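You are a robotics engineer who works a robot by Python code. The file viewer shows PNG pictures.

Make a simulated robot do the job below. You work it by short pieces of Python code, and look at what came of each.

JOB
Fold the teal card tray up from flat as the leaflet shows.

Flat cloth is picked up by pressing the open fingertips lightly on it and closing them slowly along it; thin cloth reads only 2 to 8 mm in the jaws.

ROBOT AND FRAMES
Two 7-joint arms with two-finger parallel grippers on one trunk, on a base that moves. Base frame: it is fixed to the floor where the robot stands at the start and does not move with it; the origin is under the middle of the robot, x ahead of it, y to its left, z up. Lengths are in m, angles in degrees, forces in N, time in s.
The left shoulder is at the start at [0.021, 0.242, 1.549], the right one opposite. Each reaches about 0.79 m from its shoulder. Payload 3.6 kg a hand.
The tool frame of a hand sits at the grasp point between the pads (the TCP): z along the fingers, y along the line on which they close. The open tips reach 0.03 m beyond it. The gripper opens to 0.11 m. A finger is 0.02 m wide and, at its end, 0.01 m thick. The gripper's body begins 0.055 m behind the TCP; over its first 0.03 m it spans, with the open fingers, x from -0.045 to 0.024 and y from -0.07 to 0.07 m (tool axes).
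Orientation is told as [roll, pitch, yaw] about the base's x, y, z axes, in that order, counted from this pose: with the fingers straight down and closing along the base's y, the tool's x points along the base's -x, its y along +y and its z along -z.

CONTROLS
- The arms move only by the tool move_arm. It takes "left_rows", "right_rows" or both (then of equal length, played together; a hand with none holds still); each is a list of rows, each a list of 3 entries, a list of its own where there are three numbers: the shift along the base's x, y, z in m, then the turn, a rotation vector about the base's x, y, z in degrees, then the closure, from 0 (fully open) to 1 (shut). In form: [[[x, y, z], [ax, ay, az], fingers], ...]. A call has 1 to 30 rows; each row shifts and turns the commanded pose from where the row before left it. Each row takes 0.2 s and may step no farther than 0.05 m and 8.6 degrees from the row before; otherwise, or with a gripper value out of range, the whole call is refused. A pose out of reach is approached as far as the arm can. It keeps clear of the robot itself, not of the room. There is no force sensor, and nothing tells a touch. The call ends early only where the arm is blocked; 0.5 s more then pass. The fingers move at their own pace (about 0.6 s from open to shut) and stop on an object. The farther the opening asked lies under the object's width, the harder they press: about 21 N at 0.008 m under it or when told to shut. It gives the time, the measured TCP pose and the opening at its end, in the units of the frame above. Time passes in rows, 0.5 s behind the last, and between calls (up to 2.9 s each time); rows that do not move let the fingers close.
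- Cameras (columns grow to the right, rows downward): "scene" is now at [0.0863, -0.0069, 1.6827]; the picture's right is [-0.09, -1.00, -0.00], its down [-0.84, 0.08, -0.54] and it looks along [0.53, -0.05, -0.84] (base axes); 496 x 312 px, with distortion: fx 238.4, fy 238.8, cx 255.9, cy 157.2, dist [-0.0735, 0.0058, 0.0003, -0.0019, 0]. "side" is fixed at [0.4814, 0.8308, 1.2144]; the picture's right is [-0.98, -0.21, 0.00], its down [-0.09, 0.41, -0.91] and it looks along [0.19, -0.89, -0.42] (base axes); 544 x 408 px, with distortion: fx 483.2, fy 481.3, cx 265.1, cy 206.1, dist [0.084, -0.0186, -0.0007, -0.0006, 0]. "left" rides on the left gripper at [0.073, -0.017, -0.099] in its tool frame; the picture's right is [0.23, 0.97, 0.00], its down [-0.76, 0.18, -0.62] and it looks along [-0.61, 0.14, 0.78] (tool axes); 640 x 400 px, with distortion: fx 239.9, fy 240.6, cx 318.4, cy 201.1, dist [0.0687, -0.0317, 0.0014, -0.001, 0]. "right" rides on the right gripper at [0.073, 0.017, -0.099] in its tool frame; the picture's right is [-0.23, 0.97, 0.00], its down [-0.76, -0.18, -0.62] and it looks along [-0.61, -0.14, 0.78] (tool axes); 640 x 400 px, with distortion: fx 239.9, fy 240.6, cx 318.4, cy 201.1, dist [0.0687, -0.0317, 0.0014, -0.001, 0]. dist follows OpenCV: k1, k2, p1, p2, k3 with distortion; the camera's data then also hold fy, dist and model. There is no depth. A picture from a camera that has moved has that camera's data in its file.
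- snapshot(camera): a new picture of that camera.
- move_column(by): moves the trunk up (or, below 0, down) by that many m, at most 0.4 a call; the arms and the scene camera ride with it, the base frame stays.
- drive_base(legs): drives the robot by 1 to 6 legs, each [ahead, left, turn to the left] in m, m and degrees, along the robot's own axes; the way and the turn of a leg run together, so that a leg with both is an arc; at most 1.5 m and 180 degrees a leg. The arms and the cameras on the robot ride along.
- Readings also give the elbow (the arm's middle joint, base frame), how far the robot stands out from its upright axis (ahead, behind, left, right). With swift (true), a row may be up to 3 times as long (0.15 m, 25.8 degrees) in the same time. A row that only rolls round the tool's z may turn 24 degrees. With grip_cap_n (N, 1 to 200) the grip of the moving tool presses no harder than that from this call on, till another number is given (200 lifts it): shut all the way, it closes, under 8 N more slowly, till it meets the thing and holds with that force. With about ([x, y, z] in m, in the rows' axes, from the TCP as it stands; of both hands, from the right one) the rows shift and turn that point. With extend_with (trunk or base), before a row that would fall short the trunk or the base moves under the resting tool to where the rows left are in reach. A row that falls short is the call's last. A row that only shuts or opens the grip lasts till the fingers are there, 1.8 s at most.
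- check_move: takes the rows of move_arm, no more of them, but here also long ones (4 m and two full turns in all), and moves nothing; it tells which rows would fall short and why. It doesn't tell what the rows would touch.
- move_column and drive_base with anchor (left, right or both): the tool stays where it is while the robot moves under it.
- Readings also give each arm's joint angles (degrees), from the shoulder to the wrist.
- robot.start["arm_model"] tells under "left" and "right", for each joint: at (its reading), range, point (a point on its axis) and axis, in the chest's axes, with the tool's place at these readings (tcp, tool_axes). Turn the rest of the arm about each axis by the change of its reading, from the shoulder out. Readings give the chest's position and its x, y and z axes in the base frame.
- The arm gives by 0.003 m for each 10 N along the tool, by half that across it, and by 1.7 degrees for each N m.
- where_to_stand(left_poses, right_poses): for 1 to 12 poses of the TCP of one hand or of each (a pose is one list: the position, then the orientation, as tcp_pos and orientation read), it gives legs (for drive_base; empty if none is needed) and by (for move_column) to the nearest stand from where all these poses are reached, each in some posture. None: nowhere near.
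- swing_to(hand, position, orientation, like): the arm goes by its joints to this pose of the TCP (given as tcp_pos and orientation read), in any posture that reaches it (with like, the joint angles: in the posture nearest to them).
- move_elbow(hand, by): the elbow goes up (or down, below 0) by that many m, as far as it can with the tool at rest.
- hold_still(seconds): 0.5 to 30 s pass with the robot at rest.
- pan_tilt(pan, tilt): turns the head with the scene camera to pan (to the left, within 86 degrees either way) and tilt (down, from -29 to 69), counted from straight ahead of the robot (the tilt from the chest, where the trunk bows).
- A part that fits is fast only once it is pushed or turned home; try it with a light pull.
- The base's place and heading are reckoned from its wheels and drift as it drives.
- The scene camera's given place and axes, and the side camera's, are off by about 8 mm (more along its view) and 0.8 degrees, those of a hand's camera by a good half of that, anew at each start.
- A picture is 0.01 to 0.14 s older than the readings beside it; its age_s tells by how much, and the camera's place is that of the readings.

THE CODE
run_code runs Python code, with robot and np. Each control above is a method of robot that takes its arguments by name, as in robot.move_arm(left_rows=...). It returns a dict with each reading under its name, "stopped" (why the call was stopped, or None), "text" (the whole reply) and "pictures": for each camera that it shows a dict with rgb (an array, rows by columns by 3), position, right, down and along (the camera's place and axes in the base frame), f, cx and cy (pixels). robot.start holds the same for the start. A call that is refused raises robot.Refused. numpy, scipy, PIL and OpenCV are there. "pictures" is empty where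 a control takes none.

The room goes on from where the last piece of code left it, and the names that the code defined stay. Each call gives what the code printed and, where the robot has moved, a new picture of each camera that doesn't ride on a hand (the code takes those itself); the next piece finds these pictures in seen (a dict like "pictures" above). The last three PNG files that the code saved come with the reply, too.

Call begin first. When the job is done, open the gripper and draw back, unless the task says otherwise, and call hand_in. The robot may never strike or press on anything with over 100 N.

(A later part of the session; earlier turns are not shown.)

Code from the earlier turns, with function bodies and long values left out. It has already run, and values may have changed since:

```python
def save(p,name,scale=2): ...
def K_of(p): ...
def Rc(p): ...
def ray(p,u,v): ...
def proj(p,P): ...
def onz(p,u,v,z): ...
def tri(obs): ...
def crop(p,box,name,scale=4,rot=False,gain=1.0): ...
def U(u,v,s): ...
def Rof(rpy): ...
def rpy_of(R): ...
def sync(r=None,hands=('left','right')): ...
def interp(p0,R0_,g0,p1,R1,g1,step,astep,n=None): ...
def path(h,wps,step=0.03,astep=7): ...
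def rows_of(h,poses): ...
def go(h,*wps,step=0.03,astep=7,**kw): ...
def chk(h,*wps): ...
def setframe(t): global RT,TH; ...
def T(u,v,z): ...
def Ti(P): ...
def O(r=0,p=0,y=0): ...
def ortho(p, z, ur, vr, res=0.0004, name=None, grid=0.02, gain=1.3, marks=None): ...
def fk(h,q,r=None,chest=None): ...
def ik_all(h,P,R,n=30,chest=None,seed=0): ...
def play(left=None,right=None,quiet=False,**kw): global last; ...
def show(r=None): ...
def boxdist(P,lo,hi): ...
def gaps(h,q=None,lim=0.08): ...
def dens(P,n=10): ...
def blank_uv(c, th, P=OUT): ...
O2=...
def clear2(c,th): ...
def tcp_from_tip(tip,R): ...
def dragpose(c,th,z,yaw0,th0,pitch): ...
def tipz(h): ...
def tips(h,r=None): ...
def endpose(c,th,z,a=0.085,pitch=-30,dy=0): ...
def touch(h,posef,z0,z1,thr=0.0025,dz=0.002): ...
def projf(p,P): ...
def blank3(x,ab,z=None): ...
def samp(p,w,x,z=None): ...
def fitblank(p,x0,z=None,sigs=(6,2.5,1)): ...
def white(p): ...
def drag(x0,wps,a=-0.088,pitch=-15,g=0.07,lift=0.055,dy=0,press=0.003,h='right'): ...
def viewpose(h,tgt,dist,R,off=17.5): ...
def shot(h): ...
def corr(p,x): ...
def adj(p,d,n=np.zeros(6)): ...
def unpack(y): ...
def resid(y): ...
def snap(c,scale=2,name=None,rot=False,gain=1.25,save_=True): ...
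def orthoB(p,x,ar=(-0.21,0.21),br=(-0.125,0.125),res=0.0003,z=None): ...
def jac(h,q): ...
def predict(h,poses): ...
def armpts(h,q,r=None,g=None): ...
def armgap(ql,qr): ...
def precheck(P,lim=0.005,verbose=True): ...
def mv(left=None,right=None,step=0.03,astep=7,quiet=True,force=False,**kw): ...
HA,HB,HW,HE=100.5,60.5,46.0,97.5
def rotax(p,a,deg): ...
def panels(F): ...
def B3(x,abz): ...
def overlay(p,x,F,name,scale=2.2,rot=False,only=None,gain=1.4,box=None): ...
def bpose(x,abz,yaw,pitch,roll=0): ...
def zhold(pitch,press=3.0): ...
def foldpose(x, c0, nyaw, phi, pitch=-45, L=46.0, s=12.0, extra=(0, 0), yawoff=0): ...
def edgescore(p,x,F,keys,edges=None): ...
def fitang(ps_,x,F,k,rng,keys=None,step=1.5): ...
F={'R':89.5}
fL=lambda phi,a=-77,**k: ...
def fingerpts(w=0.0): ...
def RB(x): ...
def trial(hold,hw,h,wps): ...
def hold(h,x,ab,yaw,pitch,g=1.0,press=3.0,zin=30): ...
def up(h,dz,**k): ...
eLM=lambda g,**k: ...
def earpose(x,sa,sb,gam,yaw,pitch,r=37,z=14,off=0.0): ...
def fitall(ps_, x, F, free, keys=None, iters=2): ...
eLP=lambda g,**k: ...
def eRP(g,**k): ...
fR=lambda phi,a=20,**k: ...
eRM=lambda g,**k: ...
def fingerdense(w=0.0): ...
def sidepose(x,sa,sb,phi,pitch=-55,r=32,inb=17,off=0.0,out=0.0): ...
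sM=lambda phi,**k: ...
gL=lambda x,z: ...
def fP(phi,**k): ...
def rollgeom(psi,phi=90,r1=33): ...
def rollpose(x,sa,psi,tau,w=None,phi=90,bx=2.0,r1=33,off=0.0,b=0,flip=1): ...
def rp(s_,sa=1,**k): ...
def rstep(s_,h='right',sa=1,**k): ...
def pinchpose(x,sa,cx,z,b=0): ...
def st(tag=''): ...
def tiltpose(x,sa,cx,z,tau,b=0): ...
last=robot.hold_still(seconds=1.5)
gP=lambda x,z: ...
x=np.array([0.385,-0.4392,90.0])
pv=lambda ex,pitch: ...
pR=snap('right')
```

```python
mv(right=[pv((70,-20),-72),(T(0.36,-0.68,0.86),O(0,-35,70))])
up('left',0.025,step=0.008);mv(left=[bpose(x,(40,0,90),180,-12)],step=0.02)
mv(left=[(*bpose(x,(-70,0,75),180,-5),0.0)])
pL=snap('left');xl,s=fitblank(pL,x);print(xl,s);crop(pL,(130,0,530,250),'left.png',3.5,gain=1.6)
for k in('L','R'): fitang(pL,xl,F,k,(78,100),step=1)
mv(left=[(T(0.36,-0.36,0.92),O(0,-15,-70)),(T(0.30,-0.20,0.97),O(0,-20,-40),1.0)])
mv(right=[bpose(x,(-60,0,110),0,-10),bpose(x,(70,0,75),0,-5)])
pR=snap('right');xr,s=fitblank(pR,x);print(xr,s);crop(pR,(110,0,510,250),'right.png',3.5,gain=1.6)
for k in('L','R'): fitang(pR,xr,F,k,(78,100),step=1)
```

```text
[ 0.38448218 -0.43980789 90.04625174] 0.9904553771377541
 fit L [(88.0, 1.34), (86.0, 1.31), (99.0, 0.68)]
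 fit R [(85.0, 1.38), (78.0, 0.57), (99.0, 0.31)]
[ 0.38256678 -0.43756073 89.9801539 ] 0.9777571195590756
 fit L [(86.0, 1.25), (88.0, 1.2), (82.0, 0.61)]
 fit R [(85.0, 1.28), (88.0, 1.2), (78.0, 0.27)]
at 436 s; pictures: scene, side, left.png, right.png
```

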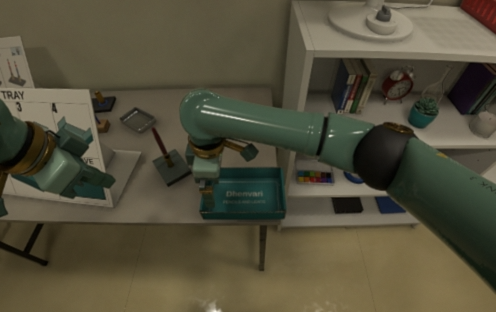

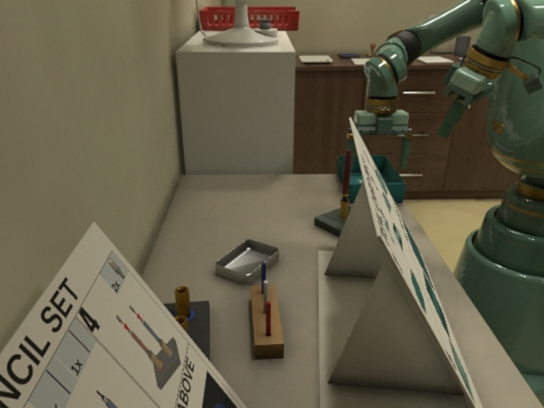

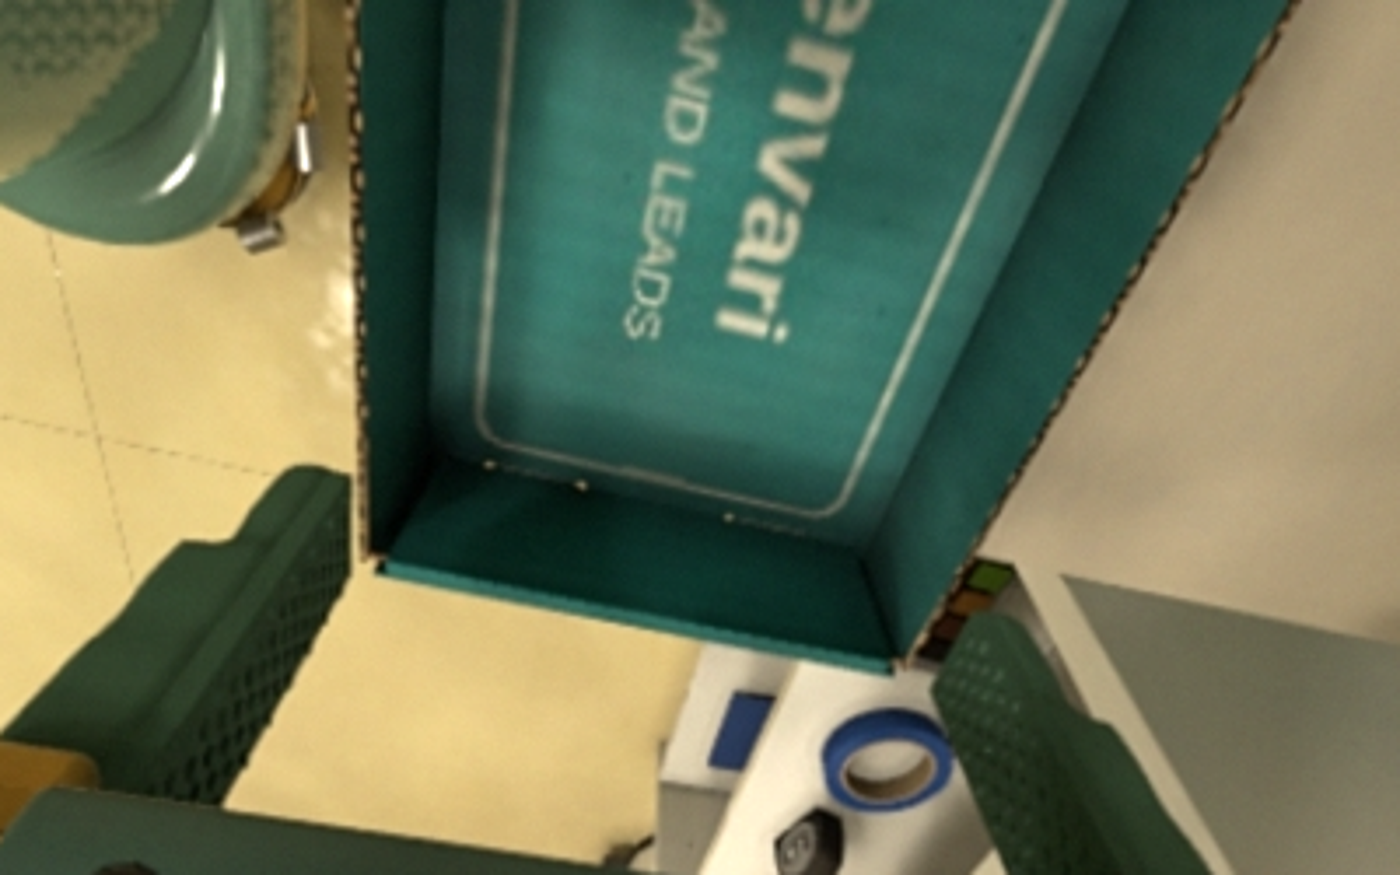

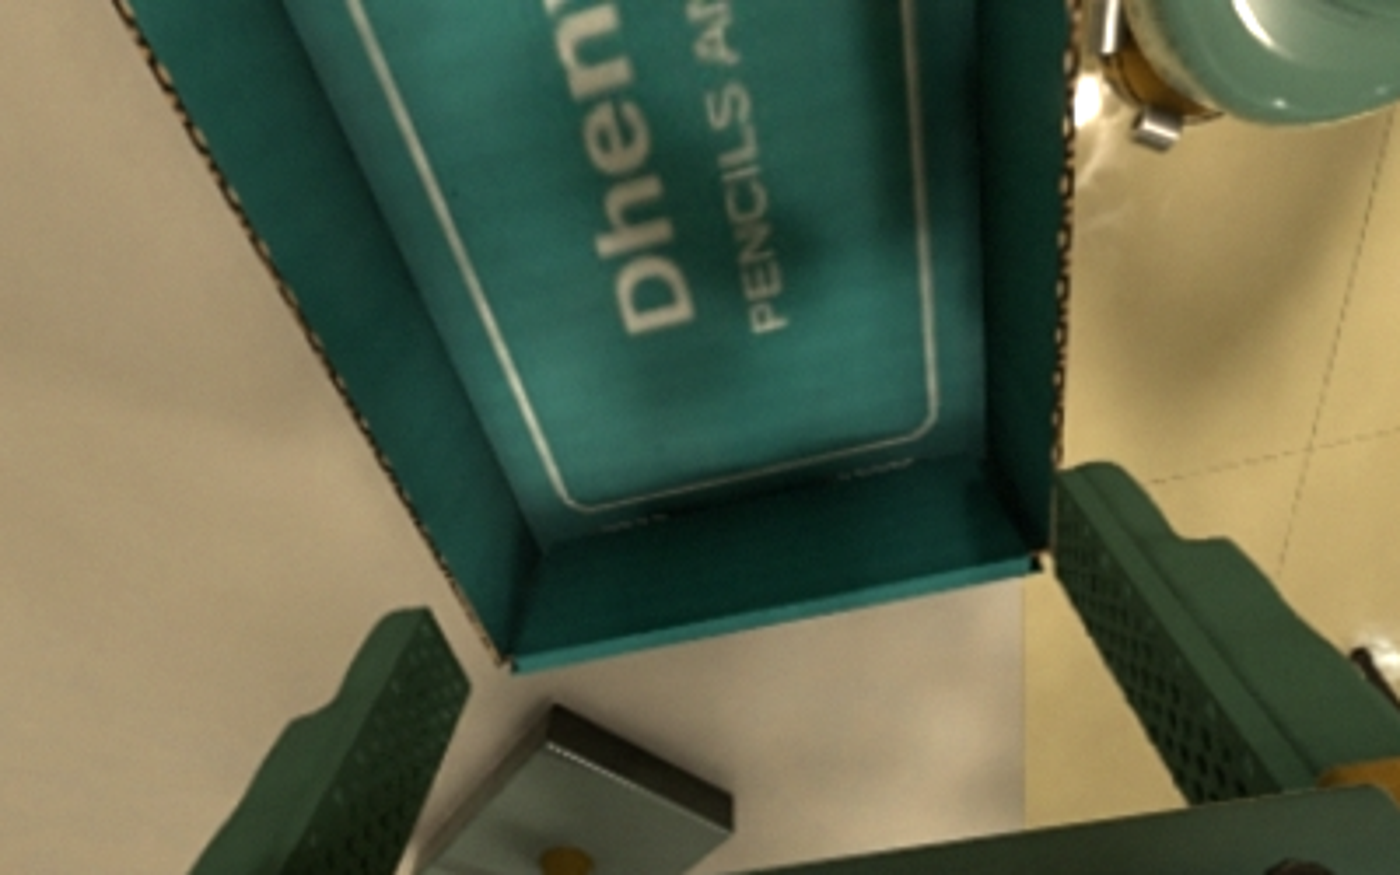

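```python
mv(right=[bpose(x,(-20,0,110),-30,-10),(*bpose(x,(-98,30,110),-90,-30),1-30/110)])
mv(left=[(T(0.30,-0.18,1.03),O(0,-25,-45))],force=False);print(gaps('left'),Ti(last['left_elbow']))
last=robot.drive_base(legs=[[0.085,0,0]]);sync();show();print(last['stopped'],gaps('left'),gaps('right'))
gM=lambda x,z,pitch=-35:bpose(x,(-98.3,0,z),-90,pitch)
mv(right=[gM(x,85,-20)])
pR=snap('right');xx,s=fitblank(pR,x);print(xx,s);overlay(pR,xx,F,'right.png')
WB=[np.array(w) for w in((0.44,-0.425,90),(0.50,-0.412,90),(0.555,-0.388,90),(0.61,-0.365,90),(0.655,-0.36,90))]
chk('right',gM(xx,60),gM(xx,22),*[gM(w,23) for w in WB]);print(precheck({'right':path('right',[gM(xx,60),gM(xx,22)]+[gM(w,23) for w in WB])}))
box=[(102,63),(102,-63),(-102,-63),(-102,63)]
for w in WB: print(w,{k:round(float(np.linalg.norm(dens(blank_uv(w[:2],w[2],np.array(box)*1e-3),30)[:,None]-v[None],axis=2).min()),3) for k,v in O2.items()})
```

```text
{} [0.03335976 0.0747959  1.1722    ]
t 442.1 stopped: None
  left uvz [ 0.3833 -0.1812  1.0315] rpy [  0.3 -24.9 -45.3] w 0.0002 err mm [0. 0. 0.] j [121, 89, -103, 139, 118, -84, 30]
  right uvz [ 0.4249 -0.534   0.8774] rpy [ -0.1 -30.    0.2] w 0.0299 err mm [0. 0. 0.] j [73, 25, -91, 125, 75, -121, 138]
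None {'leaf_hi': (0.074, 'body')} {}
[ 0.38573347 -0.43948313 90.20947935] 0.9459266814128112
every row is in reach
  precheck {'right:shelf': (0.021, 'body')}
({'right:shelf': (0.021, 'body')}, True)
[ 0.44  -0.425 90.   ] {'pen': 0.04, 'tin': 0.262, 'shelf': 0.08, 'wall': 0.365}
[ 0.5   -0.412 90.   ] {'pen': 0.027, 'tin': 0.218, 'shelf': 0.062, 'wall': 0.305}
[ 0.555 -0.388 90.   ] {'pen': 0.014, 'tin': 0.173, 'shelf': 0.086, 'wall': 0.25}
[ 0.61  -0.365 90.   ] {'pen': 0.035, 'tin': 0.14, 'shelf': 0.109, 'wall': 0.195}
[ 0.655 -0.36  90.   ] {'pen': 0.063, 'tin': 0.135, 'shelf': 0.114, 'wall': 0.15}
at 443 s; pictures: scene, side, right.png
```

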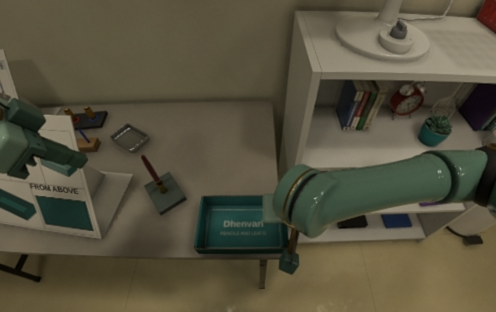

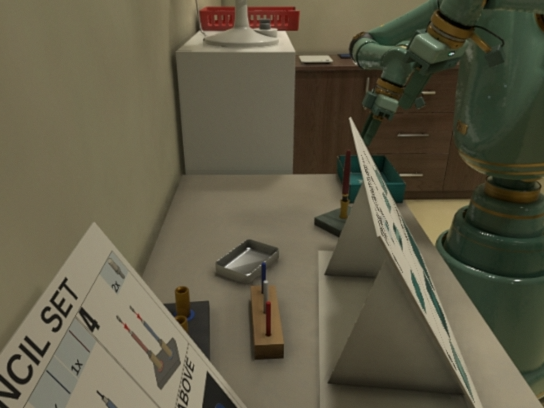

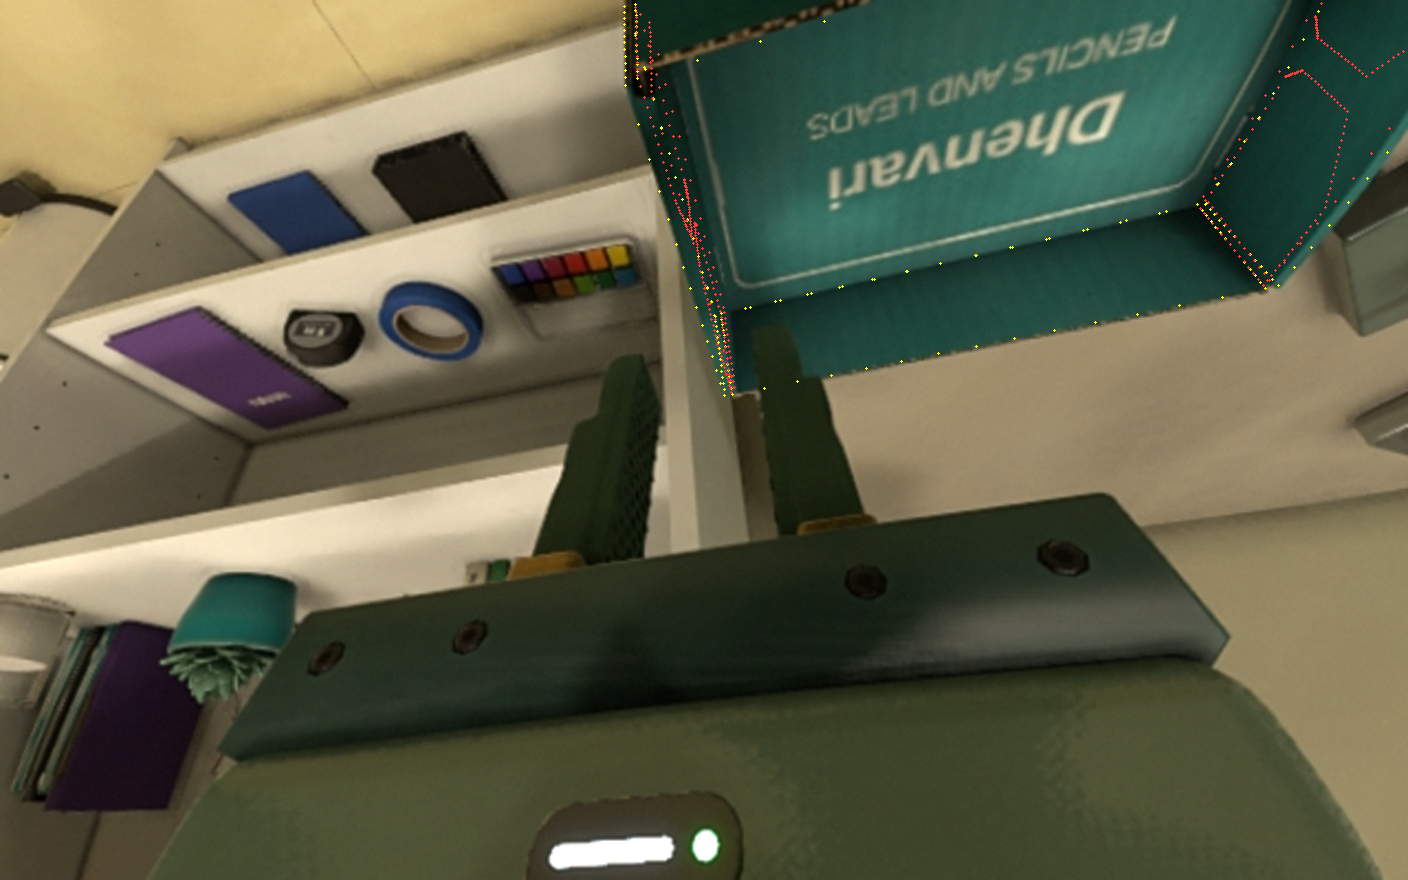

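```python
show()
print(xx)
p=snap('right')
try:
    xn,sc=fitblank(p,xx); print(xn,sc)
except Exception as e: print('err',e)
p2=snap('scene')
print(WB if 'WB' in globals() else None)
```

```text
t 443.1 stopped: None
  left uvz [ 0.3839 -0.1811  1.031 ] rpy [  0.3 -24.8 -45.2] w 0.0002 err mm [ 0.5  0.1 -0.5] j [121, 89, -103, 139, 118, -84, 30]
  right uvz [ 0.3739 -0.5373  0.8534] rpy [  0.2 -20.1   0.1] w 0.0299 err mm [-0.8  0.2 -1.1] j [71, 25, -92, 128, 83, -121, 142]
[ 0.38573347 -0.43948313 90.20947935]
[ 0.3857451  -0.43950384 90.22142967] 0.9455356702365095
[array([ 0.44 , -0.425, 90.   ]), array([ 0.5  , -0.412, 90.   ]), array([ 0.555, -0.388, 90.   ]), array([ 0.61 , -0.365, 90.   ]), array([ 0.655, -0.36 , 90.   ])]
at 443 s; pictures: right.png, scene.png
```

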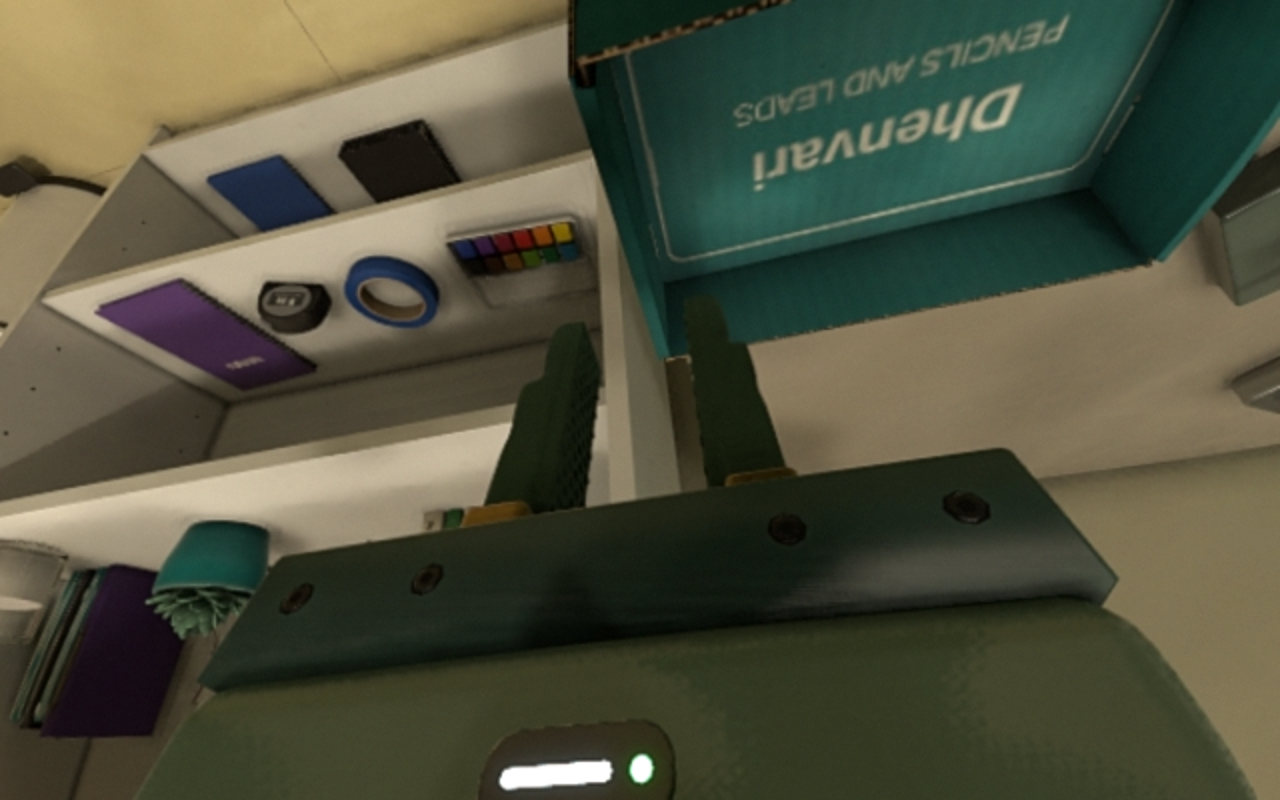

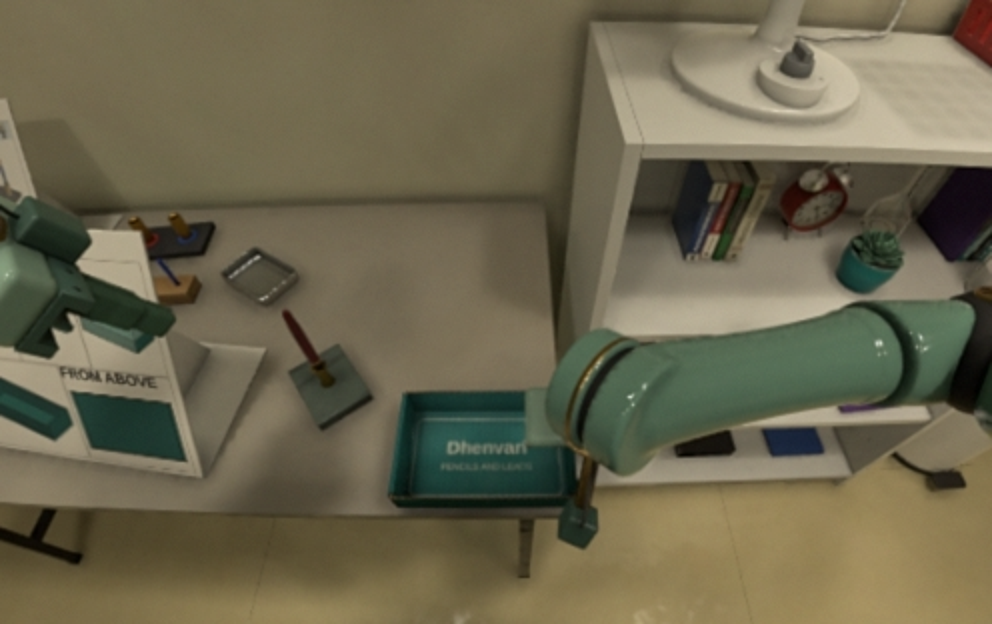

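```python
mv(right=[gM(xx,60),gM(xx,22)],step=0.012)
p=snap('right')
mv(right=[(None,None,1.0)],grip_cap_n=15)
show()
p=snap('right')
p2=snap('side')
```

```text
t 446.6 stopped: None
  left uvz [ 0.3839 -0.1812  1.031 ] rpy [  0.2 -24.8 -45.2] w 0.0002 err mm [ 0.5 -0.  -0.5] j [121, 89, -103, 139, 118, -84, 30]
  right uvz [ 0.3669 -0.5382  0.7867] rpy [ -0.  -34.8   0.1] w 0.0061 err mm [-1.9 -0.4 -1.2] j [63, 24, -105, 124, 52, -118, 145]
at 447 s; pictures: scene, side, right.png, side.png
```

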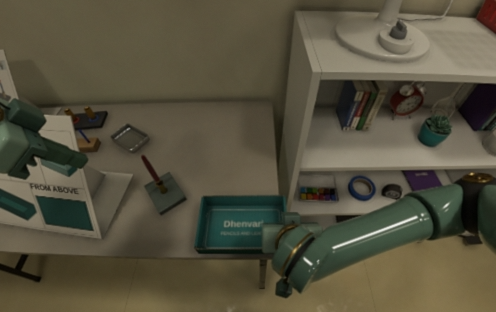

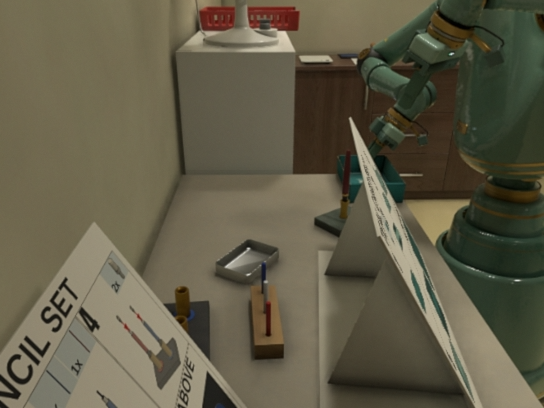

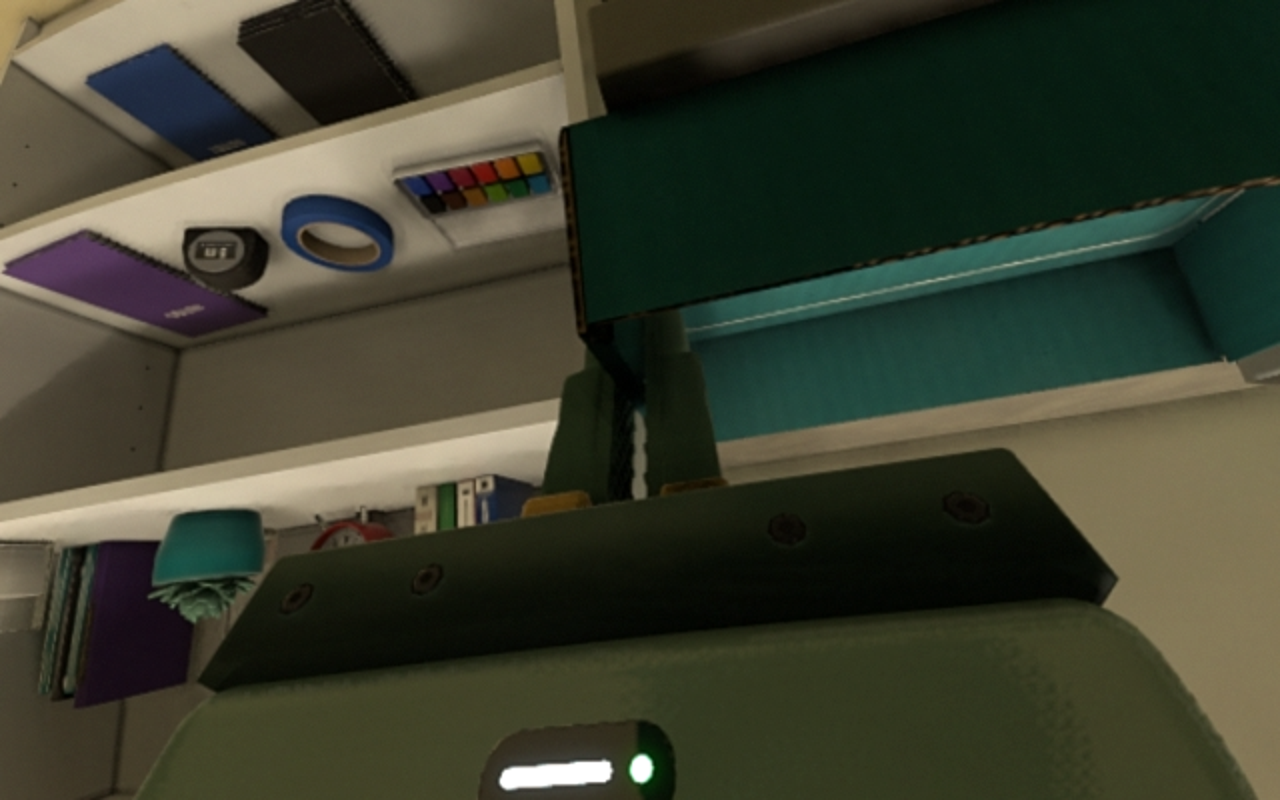

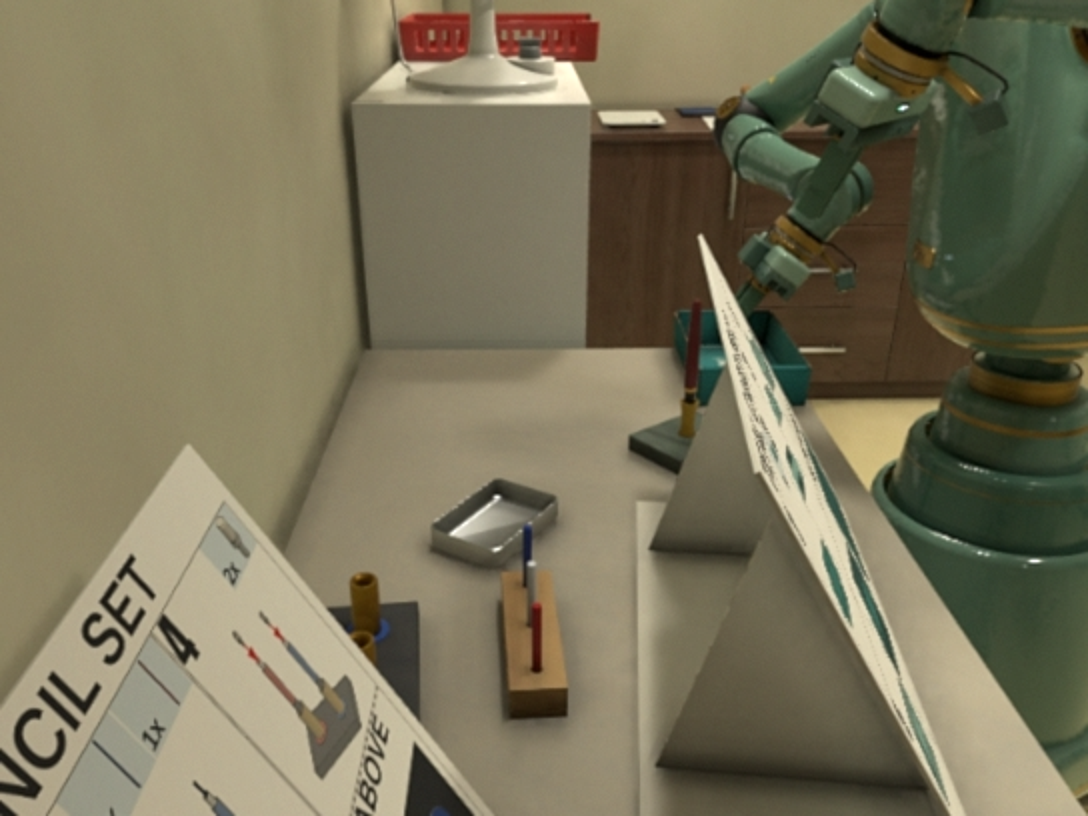

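```python
WB[2]=np.array([0.555,-0.392,90.])
mv(right=[gM(xx,23.5)],step=0.002)
mv(right=[gM(w,23.5) for w in WB[:2]],step=0.01)
show()
p2=snap('scene')
```

```text
t 450.2 stopped: None
  left uvz [ 0.3838 -0.1813  1.0311] rpy [  0.4 -24.8 -45.2] w 0.0002 err mm [ 0.5 -0.1 -0.4] j [122, 89, -103, 139, 118, -84, 30]
  right uvz [ 0.4825 -0.511   0.7887] rpy [ -0.1 -34.8   0.1] w 0.0061 err mm [-0.3 -0.7 -0.7] j [72, 19, -101, 103, 53, -97, 126]
at 450 s; pictures: scene, side, scene.png
```

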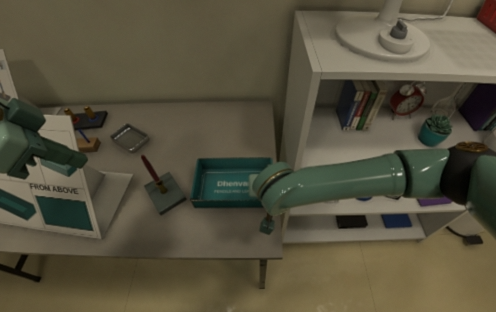

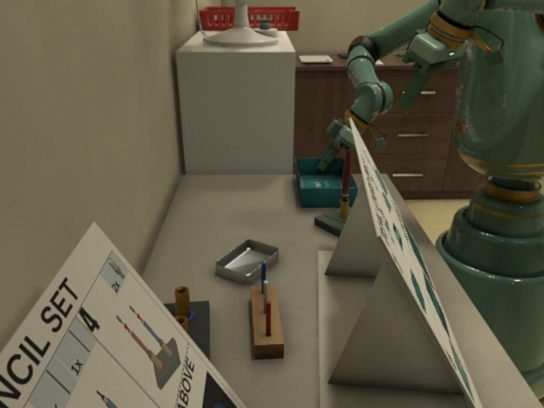

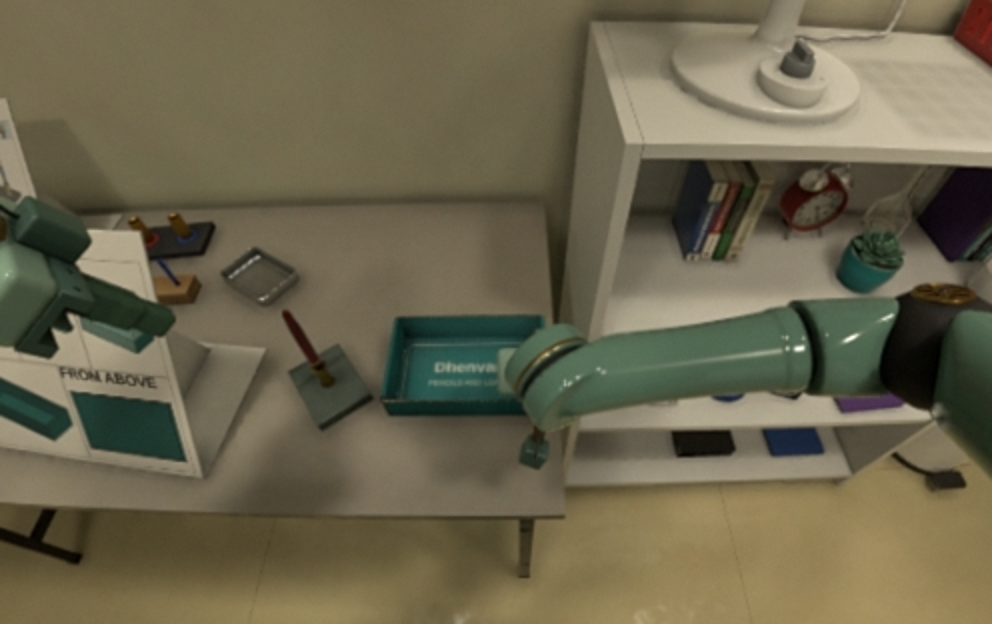

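```python
print(gaps('right'))
mv(right=[gM(w,23.5) for w in WB[2:4]],step=0.01)
show(); print(gaps('right'))
p2=snap('scene'); p3=snap('side')
```

```text
{'table': (0.065, 'cam')}
  precheck {'right:shelf': (0.02, 'body')}
t 453.3 stopped: None
  left uvz [ 0.3839 -0.1811  1.031 ] rpy [  0.4 -24.8 -45.2] w 0.0002 err mm [ 0.5  0.1 -0.5] j [121, 89, -103, 139, 118, -84, 30]
  right uvz [ 0.5929 -0.4649  0.7883] rpy [ -0.1 -34.8   0.2] w 0.0061 err mm [ 0.1 -1.6 -1.1] j [74, 5, -96, 71, 55, -78, 105]
{'shelf': (0.021, 'body'), 'table': (0.065, 'cam')}
at 453 s; pictures: scene, side, scene.png, side.png
```

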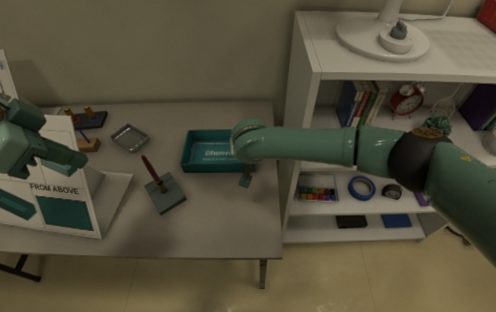

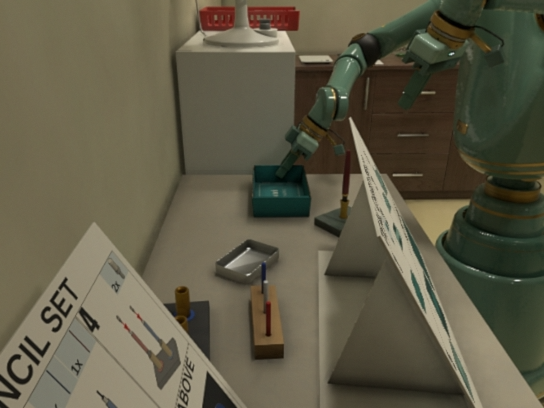

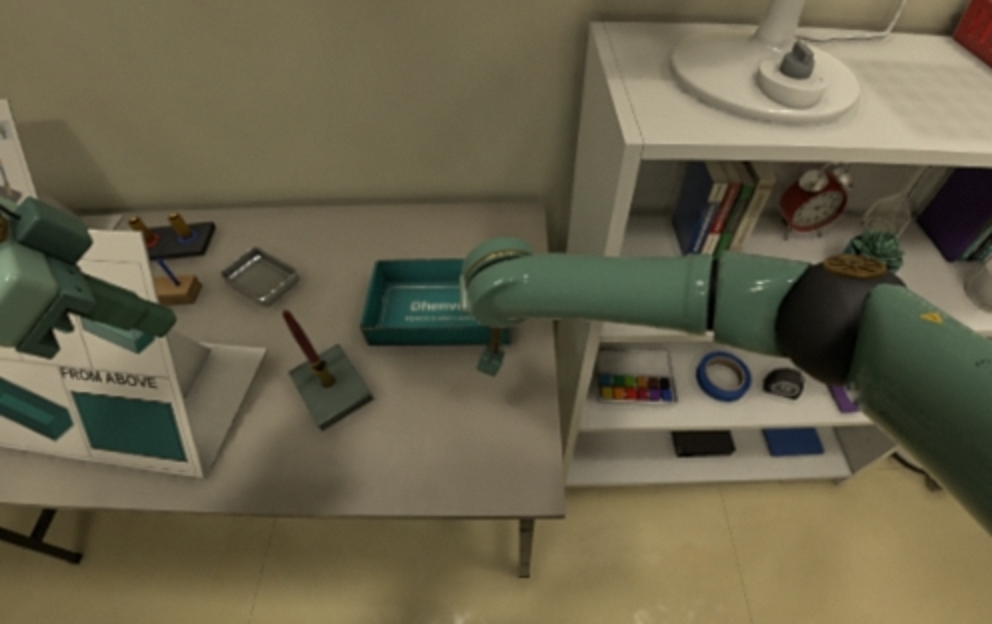

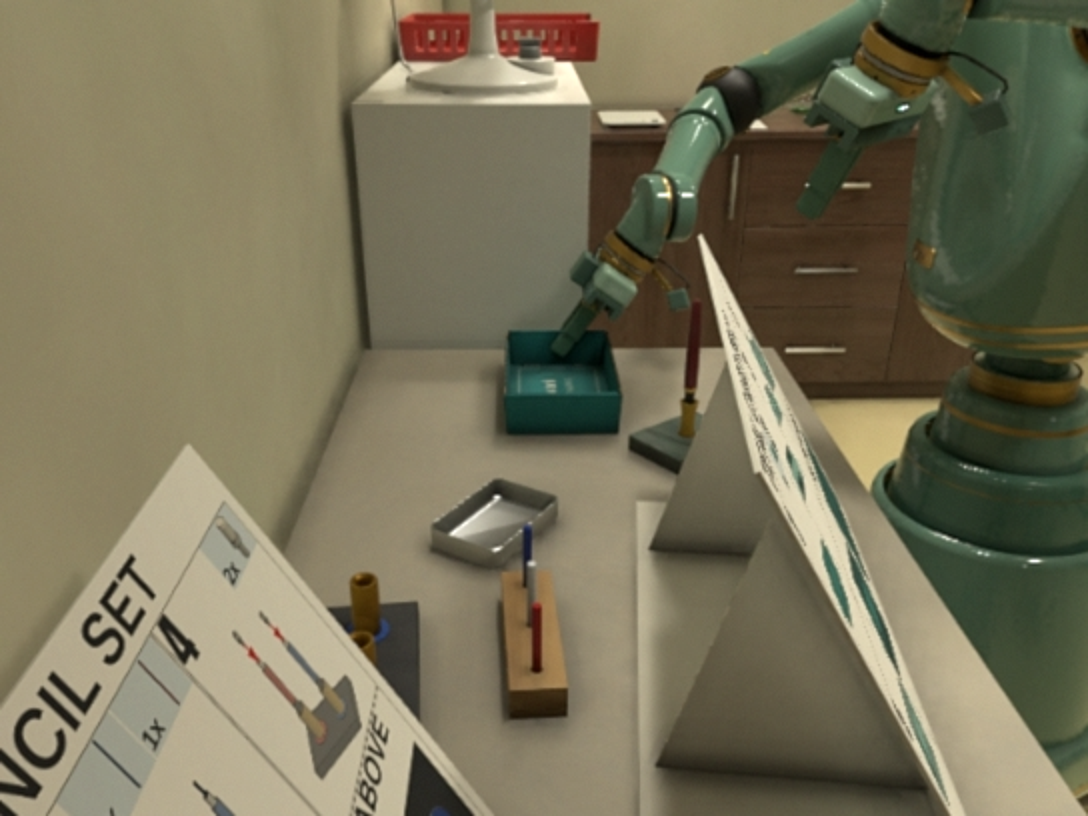

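```python
mv(right=[gM(WB[-1],23.5)],step=0.01)
mv(right=[gM(WB[-1],22)],step=0.002)
show()
mv(right=[(None,None,1-30/110)],grip_cap_n=200)
show()
mv(right=[gM(WB[-1],50),gM(WB[-1],85)],step=0.012)
show(); print(gaps('right'))
p=snap('right')
xn,sc=fitblank(p,WB[-1]); print(xn,sc)
p3=snap('side')
```

```text
precheck {'right:shelf': (0.021, 'body')}
  precheck {'right:shelf': (0.025, 'body')}
t 455.1 stopped: None
  left uvz [ 0.3835 -0.1809  1.031 ] rpy [  0.4 -24.7 -45.3] w 0.0002 err mm [ 0.2  0.3 -0.5] j [122, 89, -103, 139, 118, -84, 30]
  right uvz [ 0.6386 -0.4577  0.7876] rpy [ -0.  -34.8   0.1] w 0.0061 err mm [ 0.8  0.6 -0.3] j [76, -2, -96, 54, 56, -69, 94]
  precheck {'right:shelf': (0.025, 'body')}
t 455.9 stopped: None
  left uvz [ 0.3834 -0.1809  1.031 ] rpy [  0.4 -24.7 -45.3] w 0.0002 err mm [ 0.1  0.3 -0.5] j [122, 89, -103, 139, 118, -84, 30]
  right uvz [ 0.6383 -0.4573  0.7873] rpy [ -0.  -34.8   0.1] w 0.0302 err mm [ 0.5  1.  -0.6] j [76, -2, -96, 54, 56, -69, 94]
  precheck {'right:shelf': (0.025, 'body')}
t 457.5 stopped: None
  left uvz [ 0.3834 -0.1809  1.031 ] rpy [  0.4 -24.7 -45.3] w 0.0002 err mm [ 0.1  0.3 -0.5] j [122, 89, -103, 139, 119, -84, 30]
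  right uvz [ 0.638  -0.4579  0.8501] rpy [ -0.  -34.8   0.1] w 0.0302 err mm [ 0.3  0.4 -0.8] j [82, 2, -93, 65, 64, -79, 97]
{'shelf': (0.025, 'body'), 'fan': (0.045, 'fore')}
[ 0.65796779 -0.36234834 90.07140359] 0.9409120486752335
at 458 s; pictures: scene, side, right.png, side.png
```

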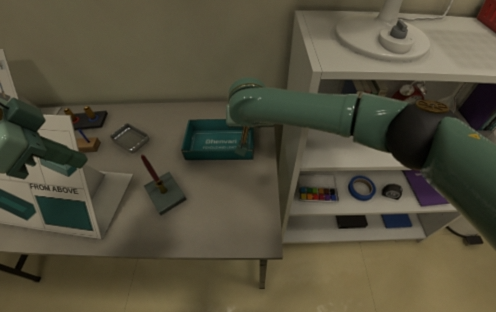

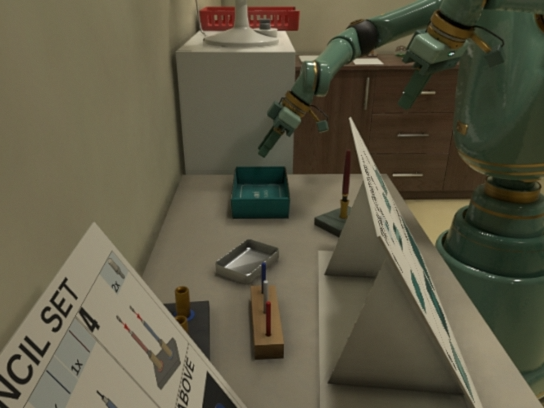

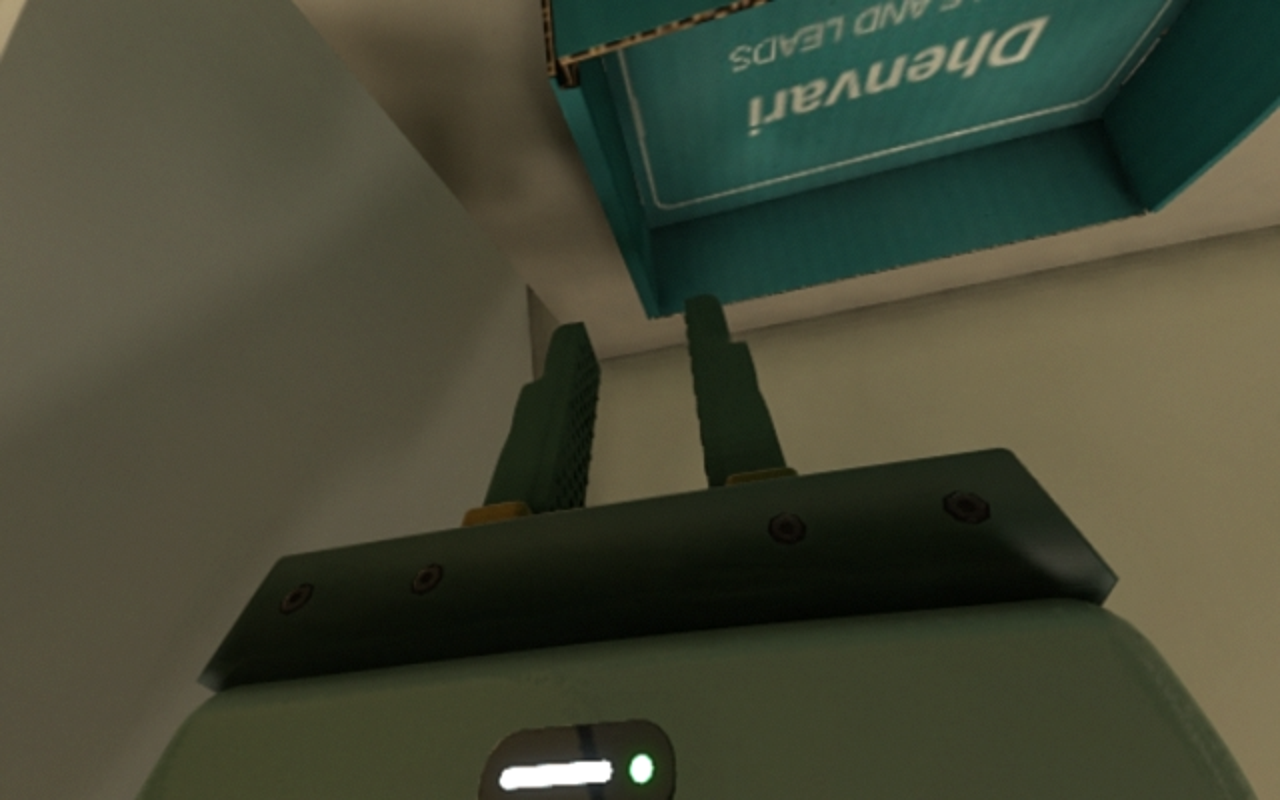

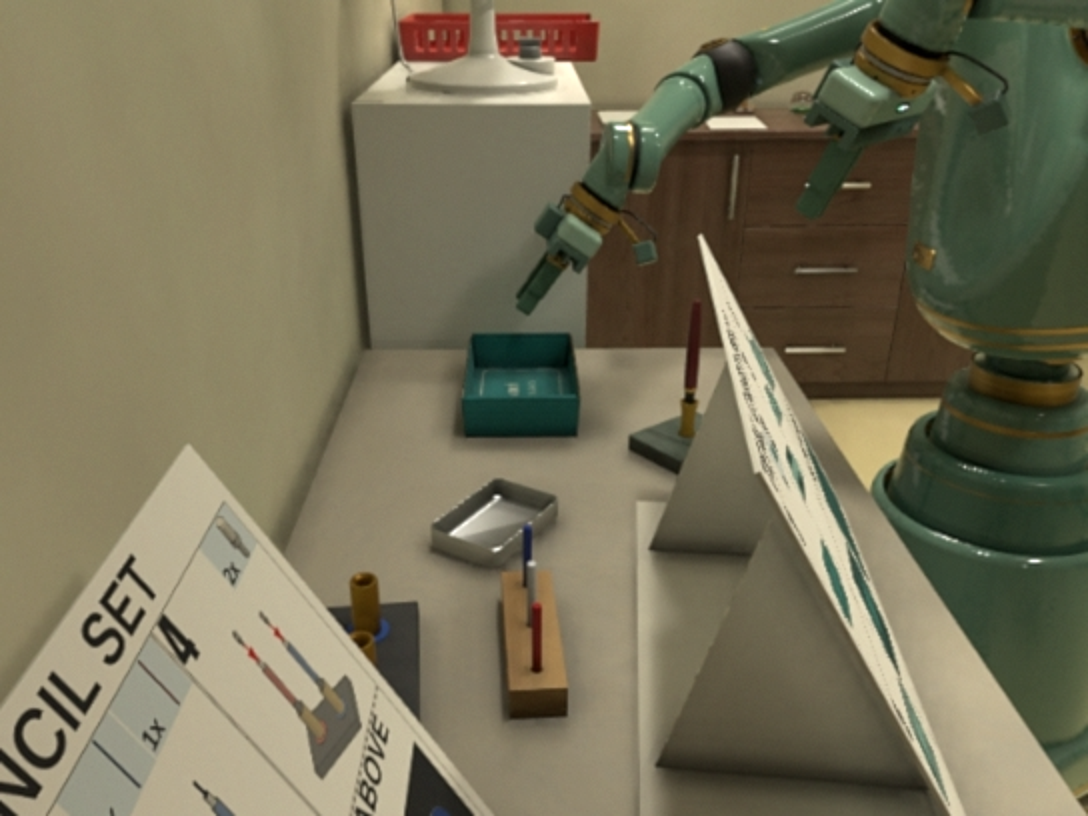

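```python
xx=xn
import inspect
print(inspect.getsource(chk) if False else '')
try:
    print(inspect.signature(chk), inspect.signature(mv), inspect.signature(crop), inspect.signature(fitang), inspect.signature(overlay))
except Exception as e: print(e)
print(F)
wp=[(T(0.62,-0.40,0.86),O(0,-25,0),None),(T(0.63,-0.365,0.845),O(0,-5,0),None)]
try:
    print(chk(right=wp))
except Exception as e: print('err',e)
```

```text
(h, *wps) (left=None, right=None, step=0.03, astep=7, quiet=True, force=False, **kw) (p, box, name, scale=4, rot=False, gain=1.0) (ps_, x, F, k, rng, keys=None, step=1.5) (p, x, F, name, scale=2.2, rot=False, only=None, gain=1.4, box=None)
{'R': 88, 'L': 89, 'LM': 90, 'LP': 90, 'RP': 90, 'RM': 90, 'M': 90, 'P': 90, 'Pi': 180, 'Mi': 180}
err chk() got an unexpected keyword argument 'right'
at 458 s; pictures: none, as the robot has not moved
```

```python
print(chk('right',*wp))
```

```text
right hand would fall short: row 2 (row 2: joint 2 at its end (1 is at the shoulder); short by 0.023 m and 12.0 degrees; the last pose is in reach with the trunk moved by -0.15 m; with extend_with the robot looks for a place from which the rows are in reach)
{'stopped': None, 'text': 'right hand would fall short: row 2 (row 2: joint 2 at its end (1 is at the shoulder); short by 0.023 m and 12.0 degrees; the last pose is in reach with the trunk moved by -0.15 m; with extend_with the robot looks for a place from which the rows are in reach)', 'right hand would fall short': 'row 2 (row 2: joint 2 at its end (1 is at the shoulder); short by 0.023 m and 12.0 degrees; the last pose is in reach with the trunk moved by -0.15 m; with extend_with the robot looks for a place from which the rows are in reach)', 'pictures': {}}
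at 458 s; pictures: scene, side
```

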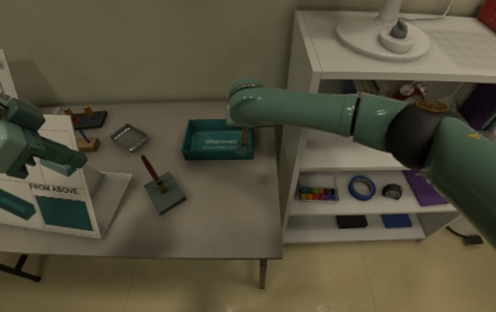

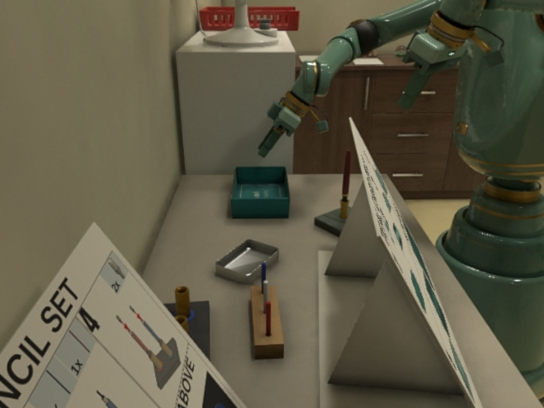

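```python
wp=[(T(0.62,-0.40,0.86),O(0,-28,0),None),(T(0.615,-0.375,0.835),O(0,-22,0),None)]
r=chk('right',*wp)
if 'fall short' not in r['text']:
    mv(right=wp,step=0.015)
    show(); print(gaps('right'))
    p=snap('right')
    xn,sc=fitblank(p,xx); print(xn,sc)
```

```text
every row is in reach
t 459.7 stopped: None
  left uvz [ 0.3835 -0.181   1.0311] rpy [  0.4 -24.9 -45.2] w 0.0002 err mm [ 0.1  0.2 -0.4] j [122, 89, -103, 139, 119, -84, 30]
  right uvz [ 0.6164 -0.3755  0.8337] rpy [  0.3 -22.    0. ] w 0.0302 err mm [ 1.4 -0.5 -1.3] j [80, -20, -87, 32, 75, -79, 81]
{}
[ 0.65575619 -0.36158394 90.21050291] 0.8364335685478325
at 460 s; pictures: scene, side, right.png
```

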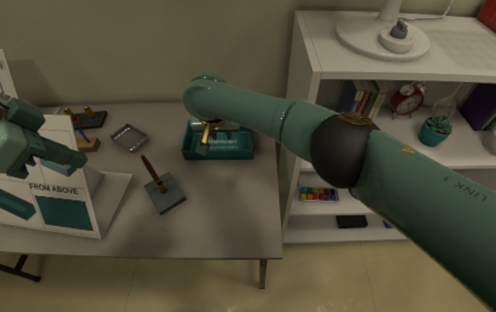

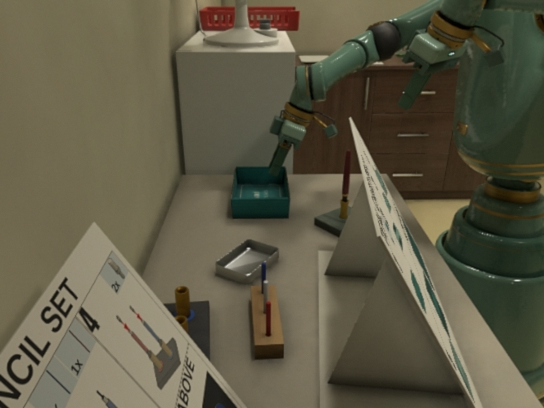

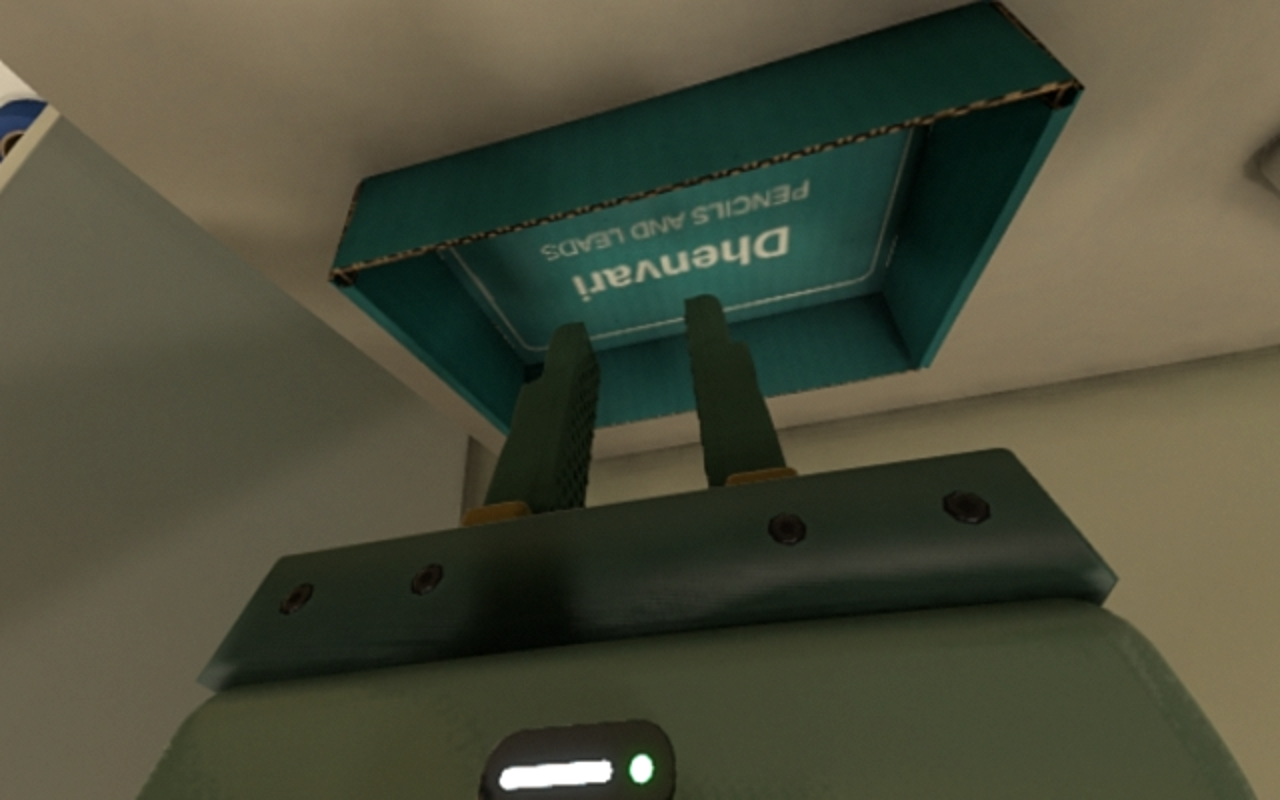

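```python
crop(p,(160,100,290,215),'endM.png',scale=8,gain=2.0)
crop(p,(420,35,550,190),'endP.png',scale=6,gain=2.0)
for k in ['L','R']:
    try: print(k,fitang(p,xx,F,k,(78,100),step=1))
    except Exception as e: print(k,'err',e)
```

```text
fit L [(86.0, 1.22), (83.0, 1.21), (95.0, 0.55)]
L 86.0
 fit R [(93.0, 0.99)]
R 93.0
at 460 s; pictures: endM.png, endP.png
```

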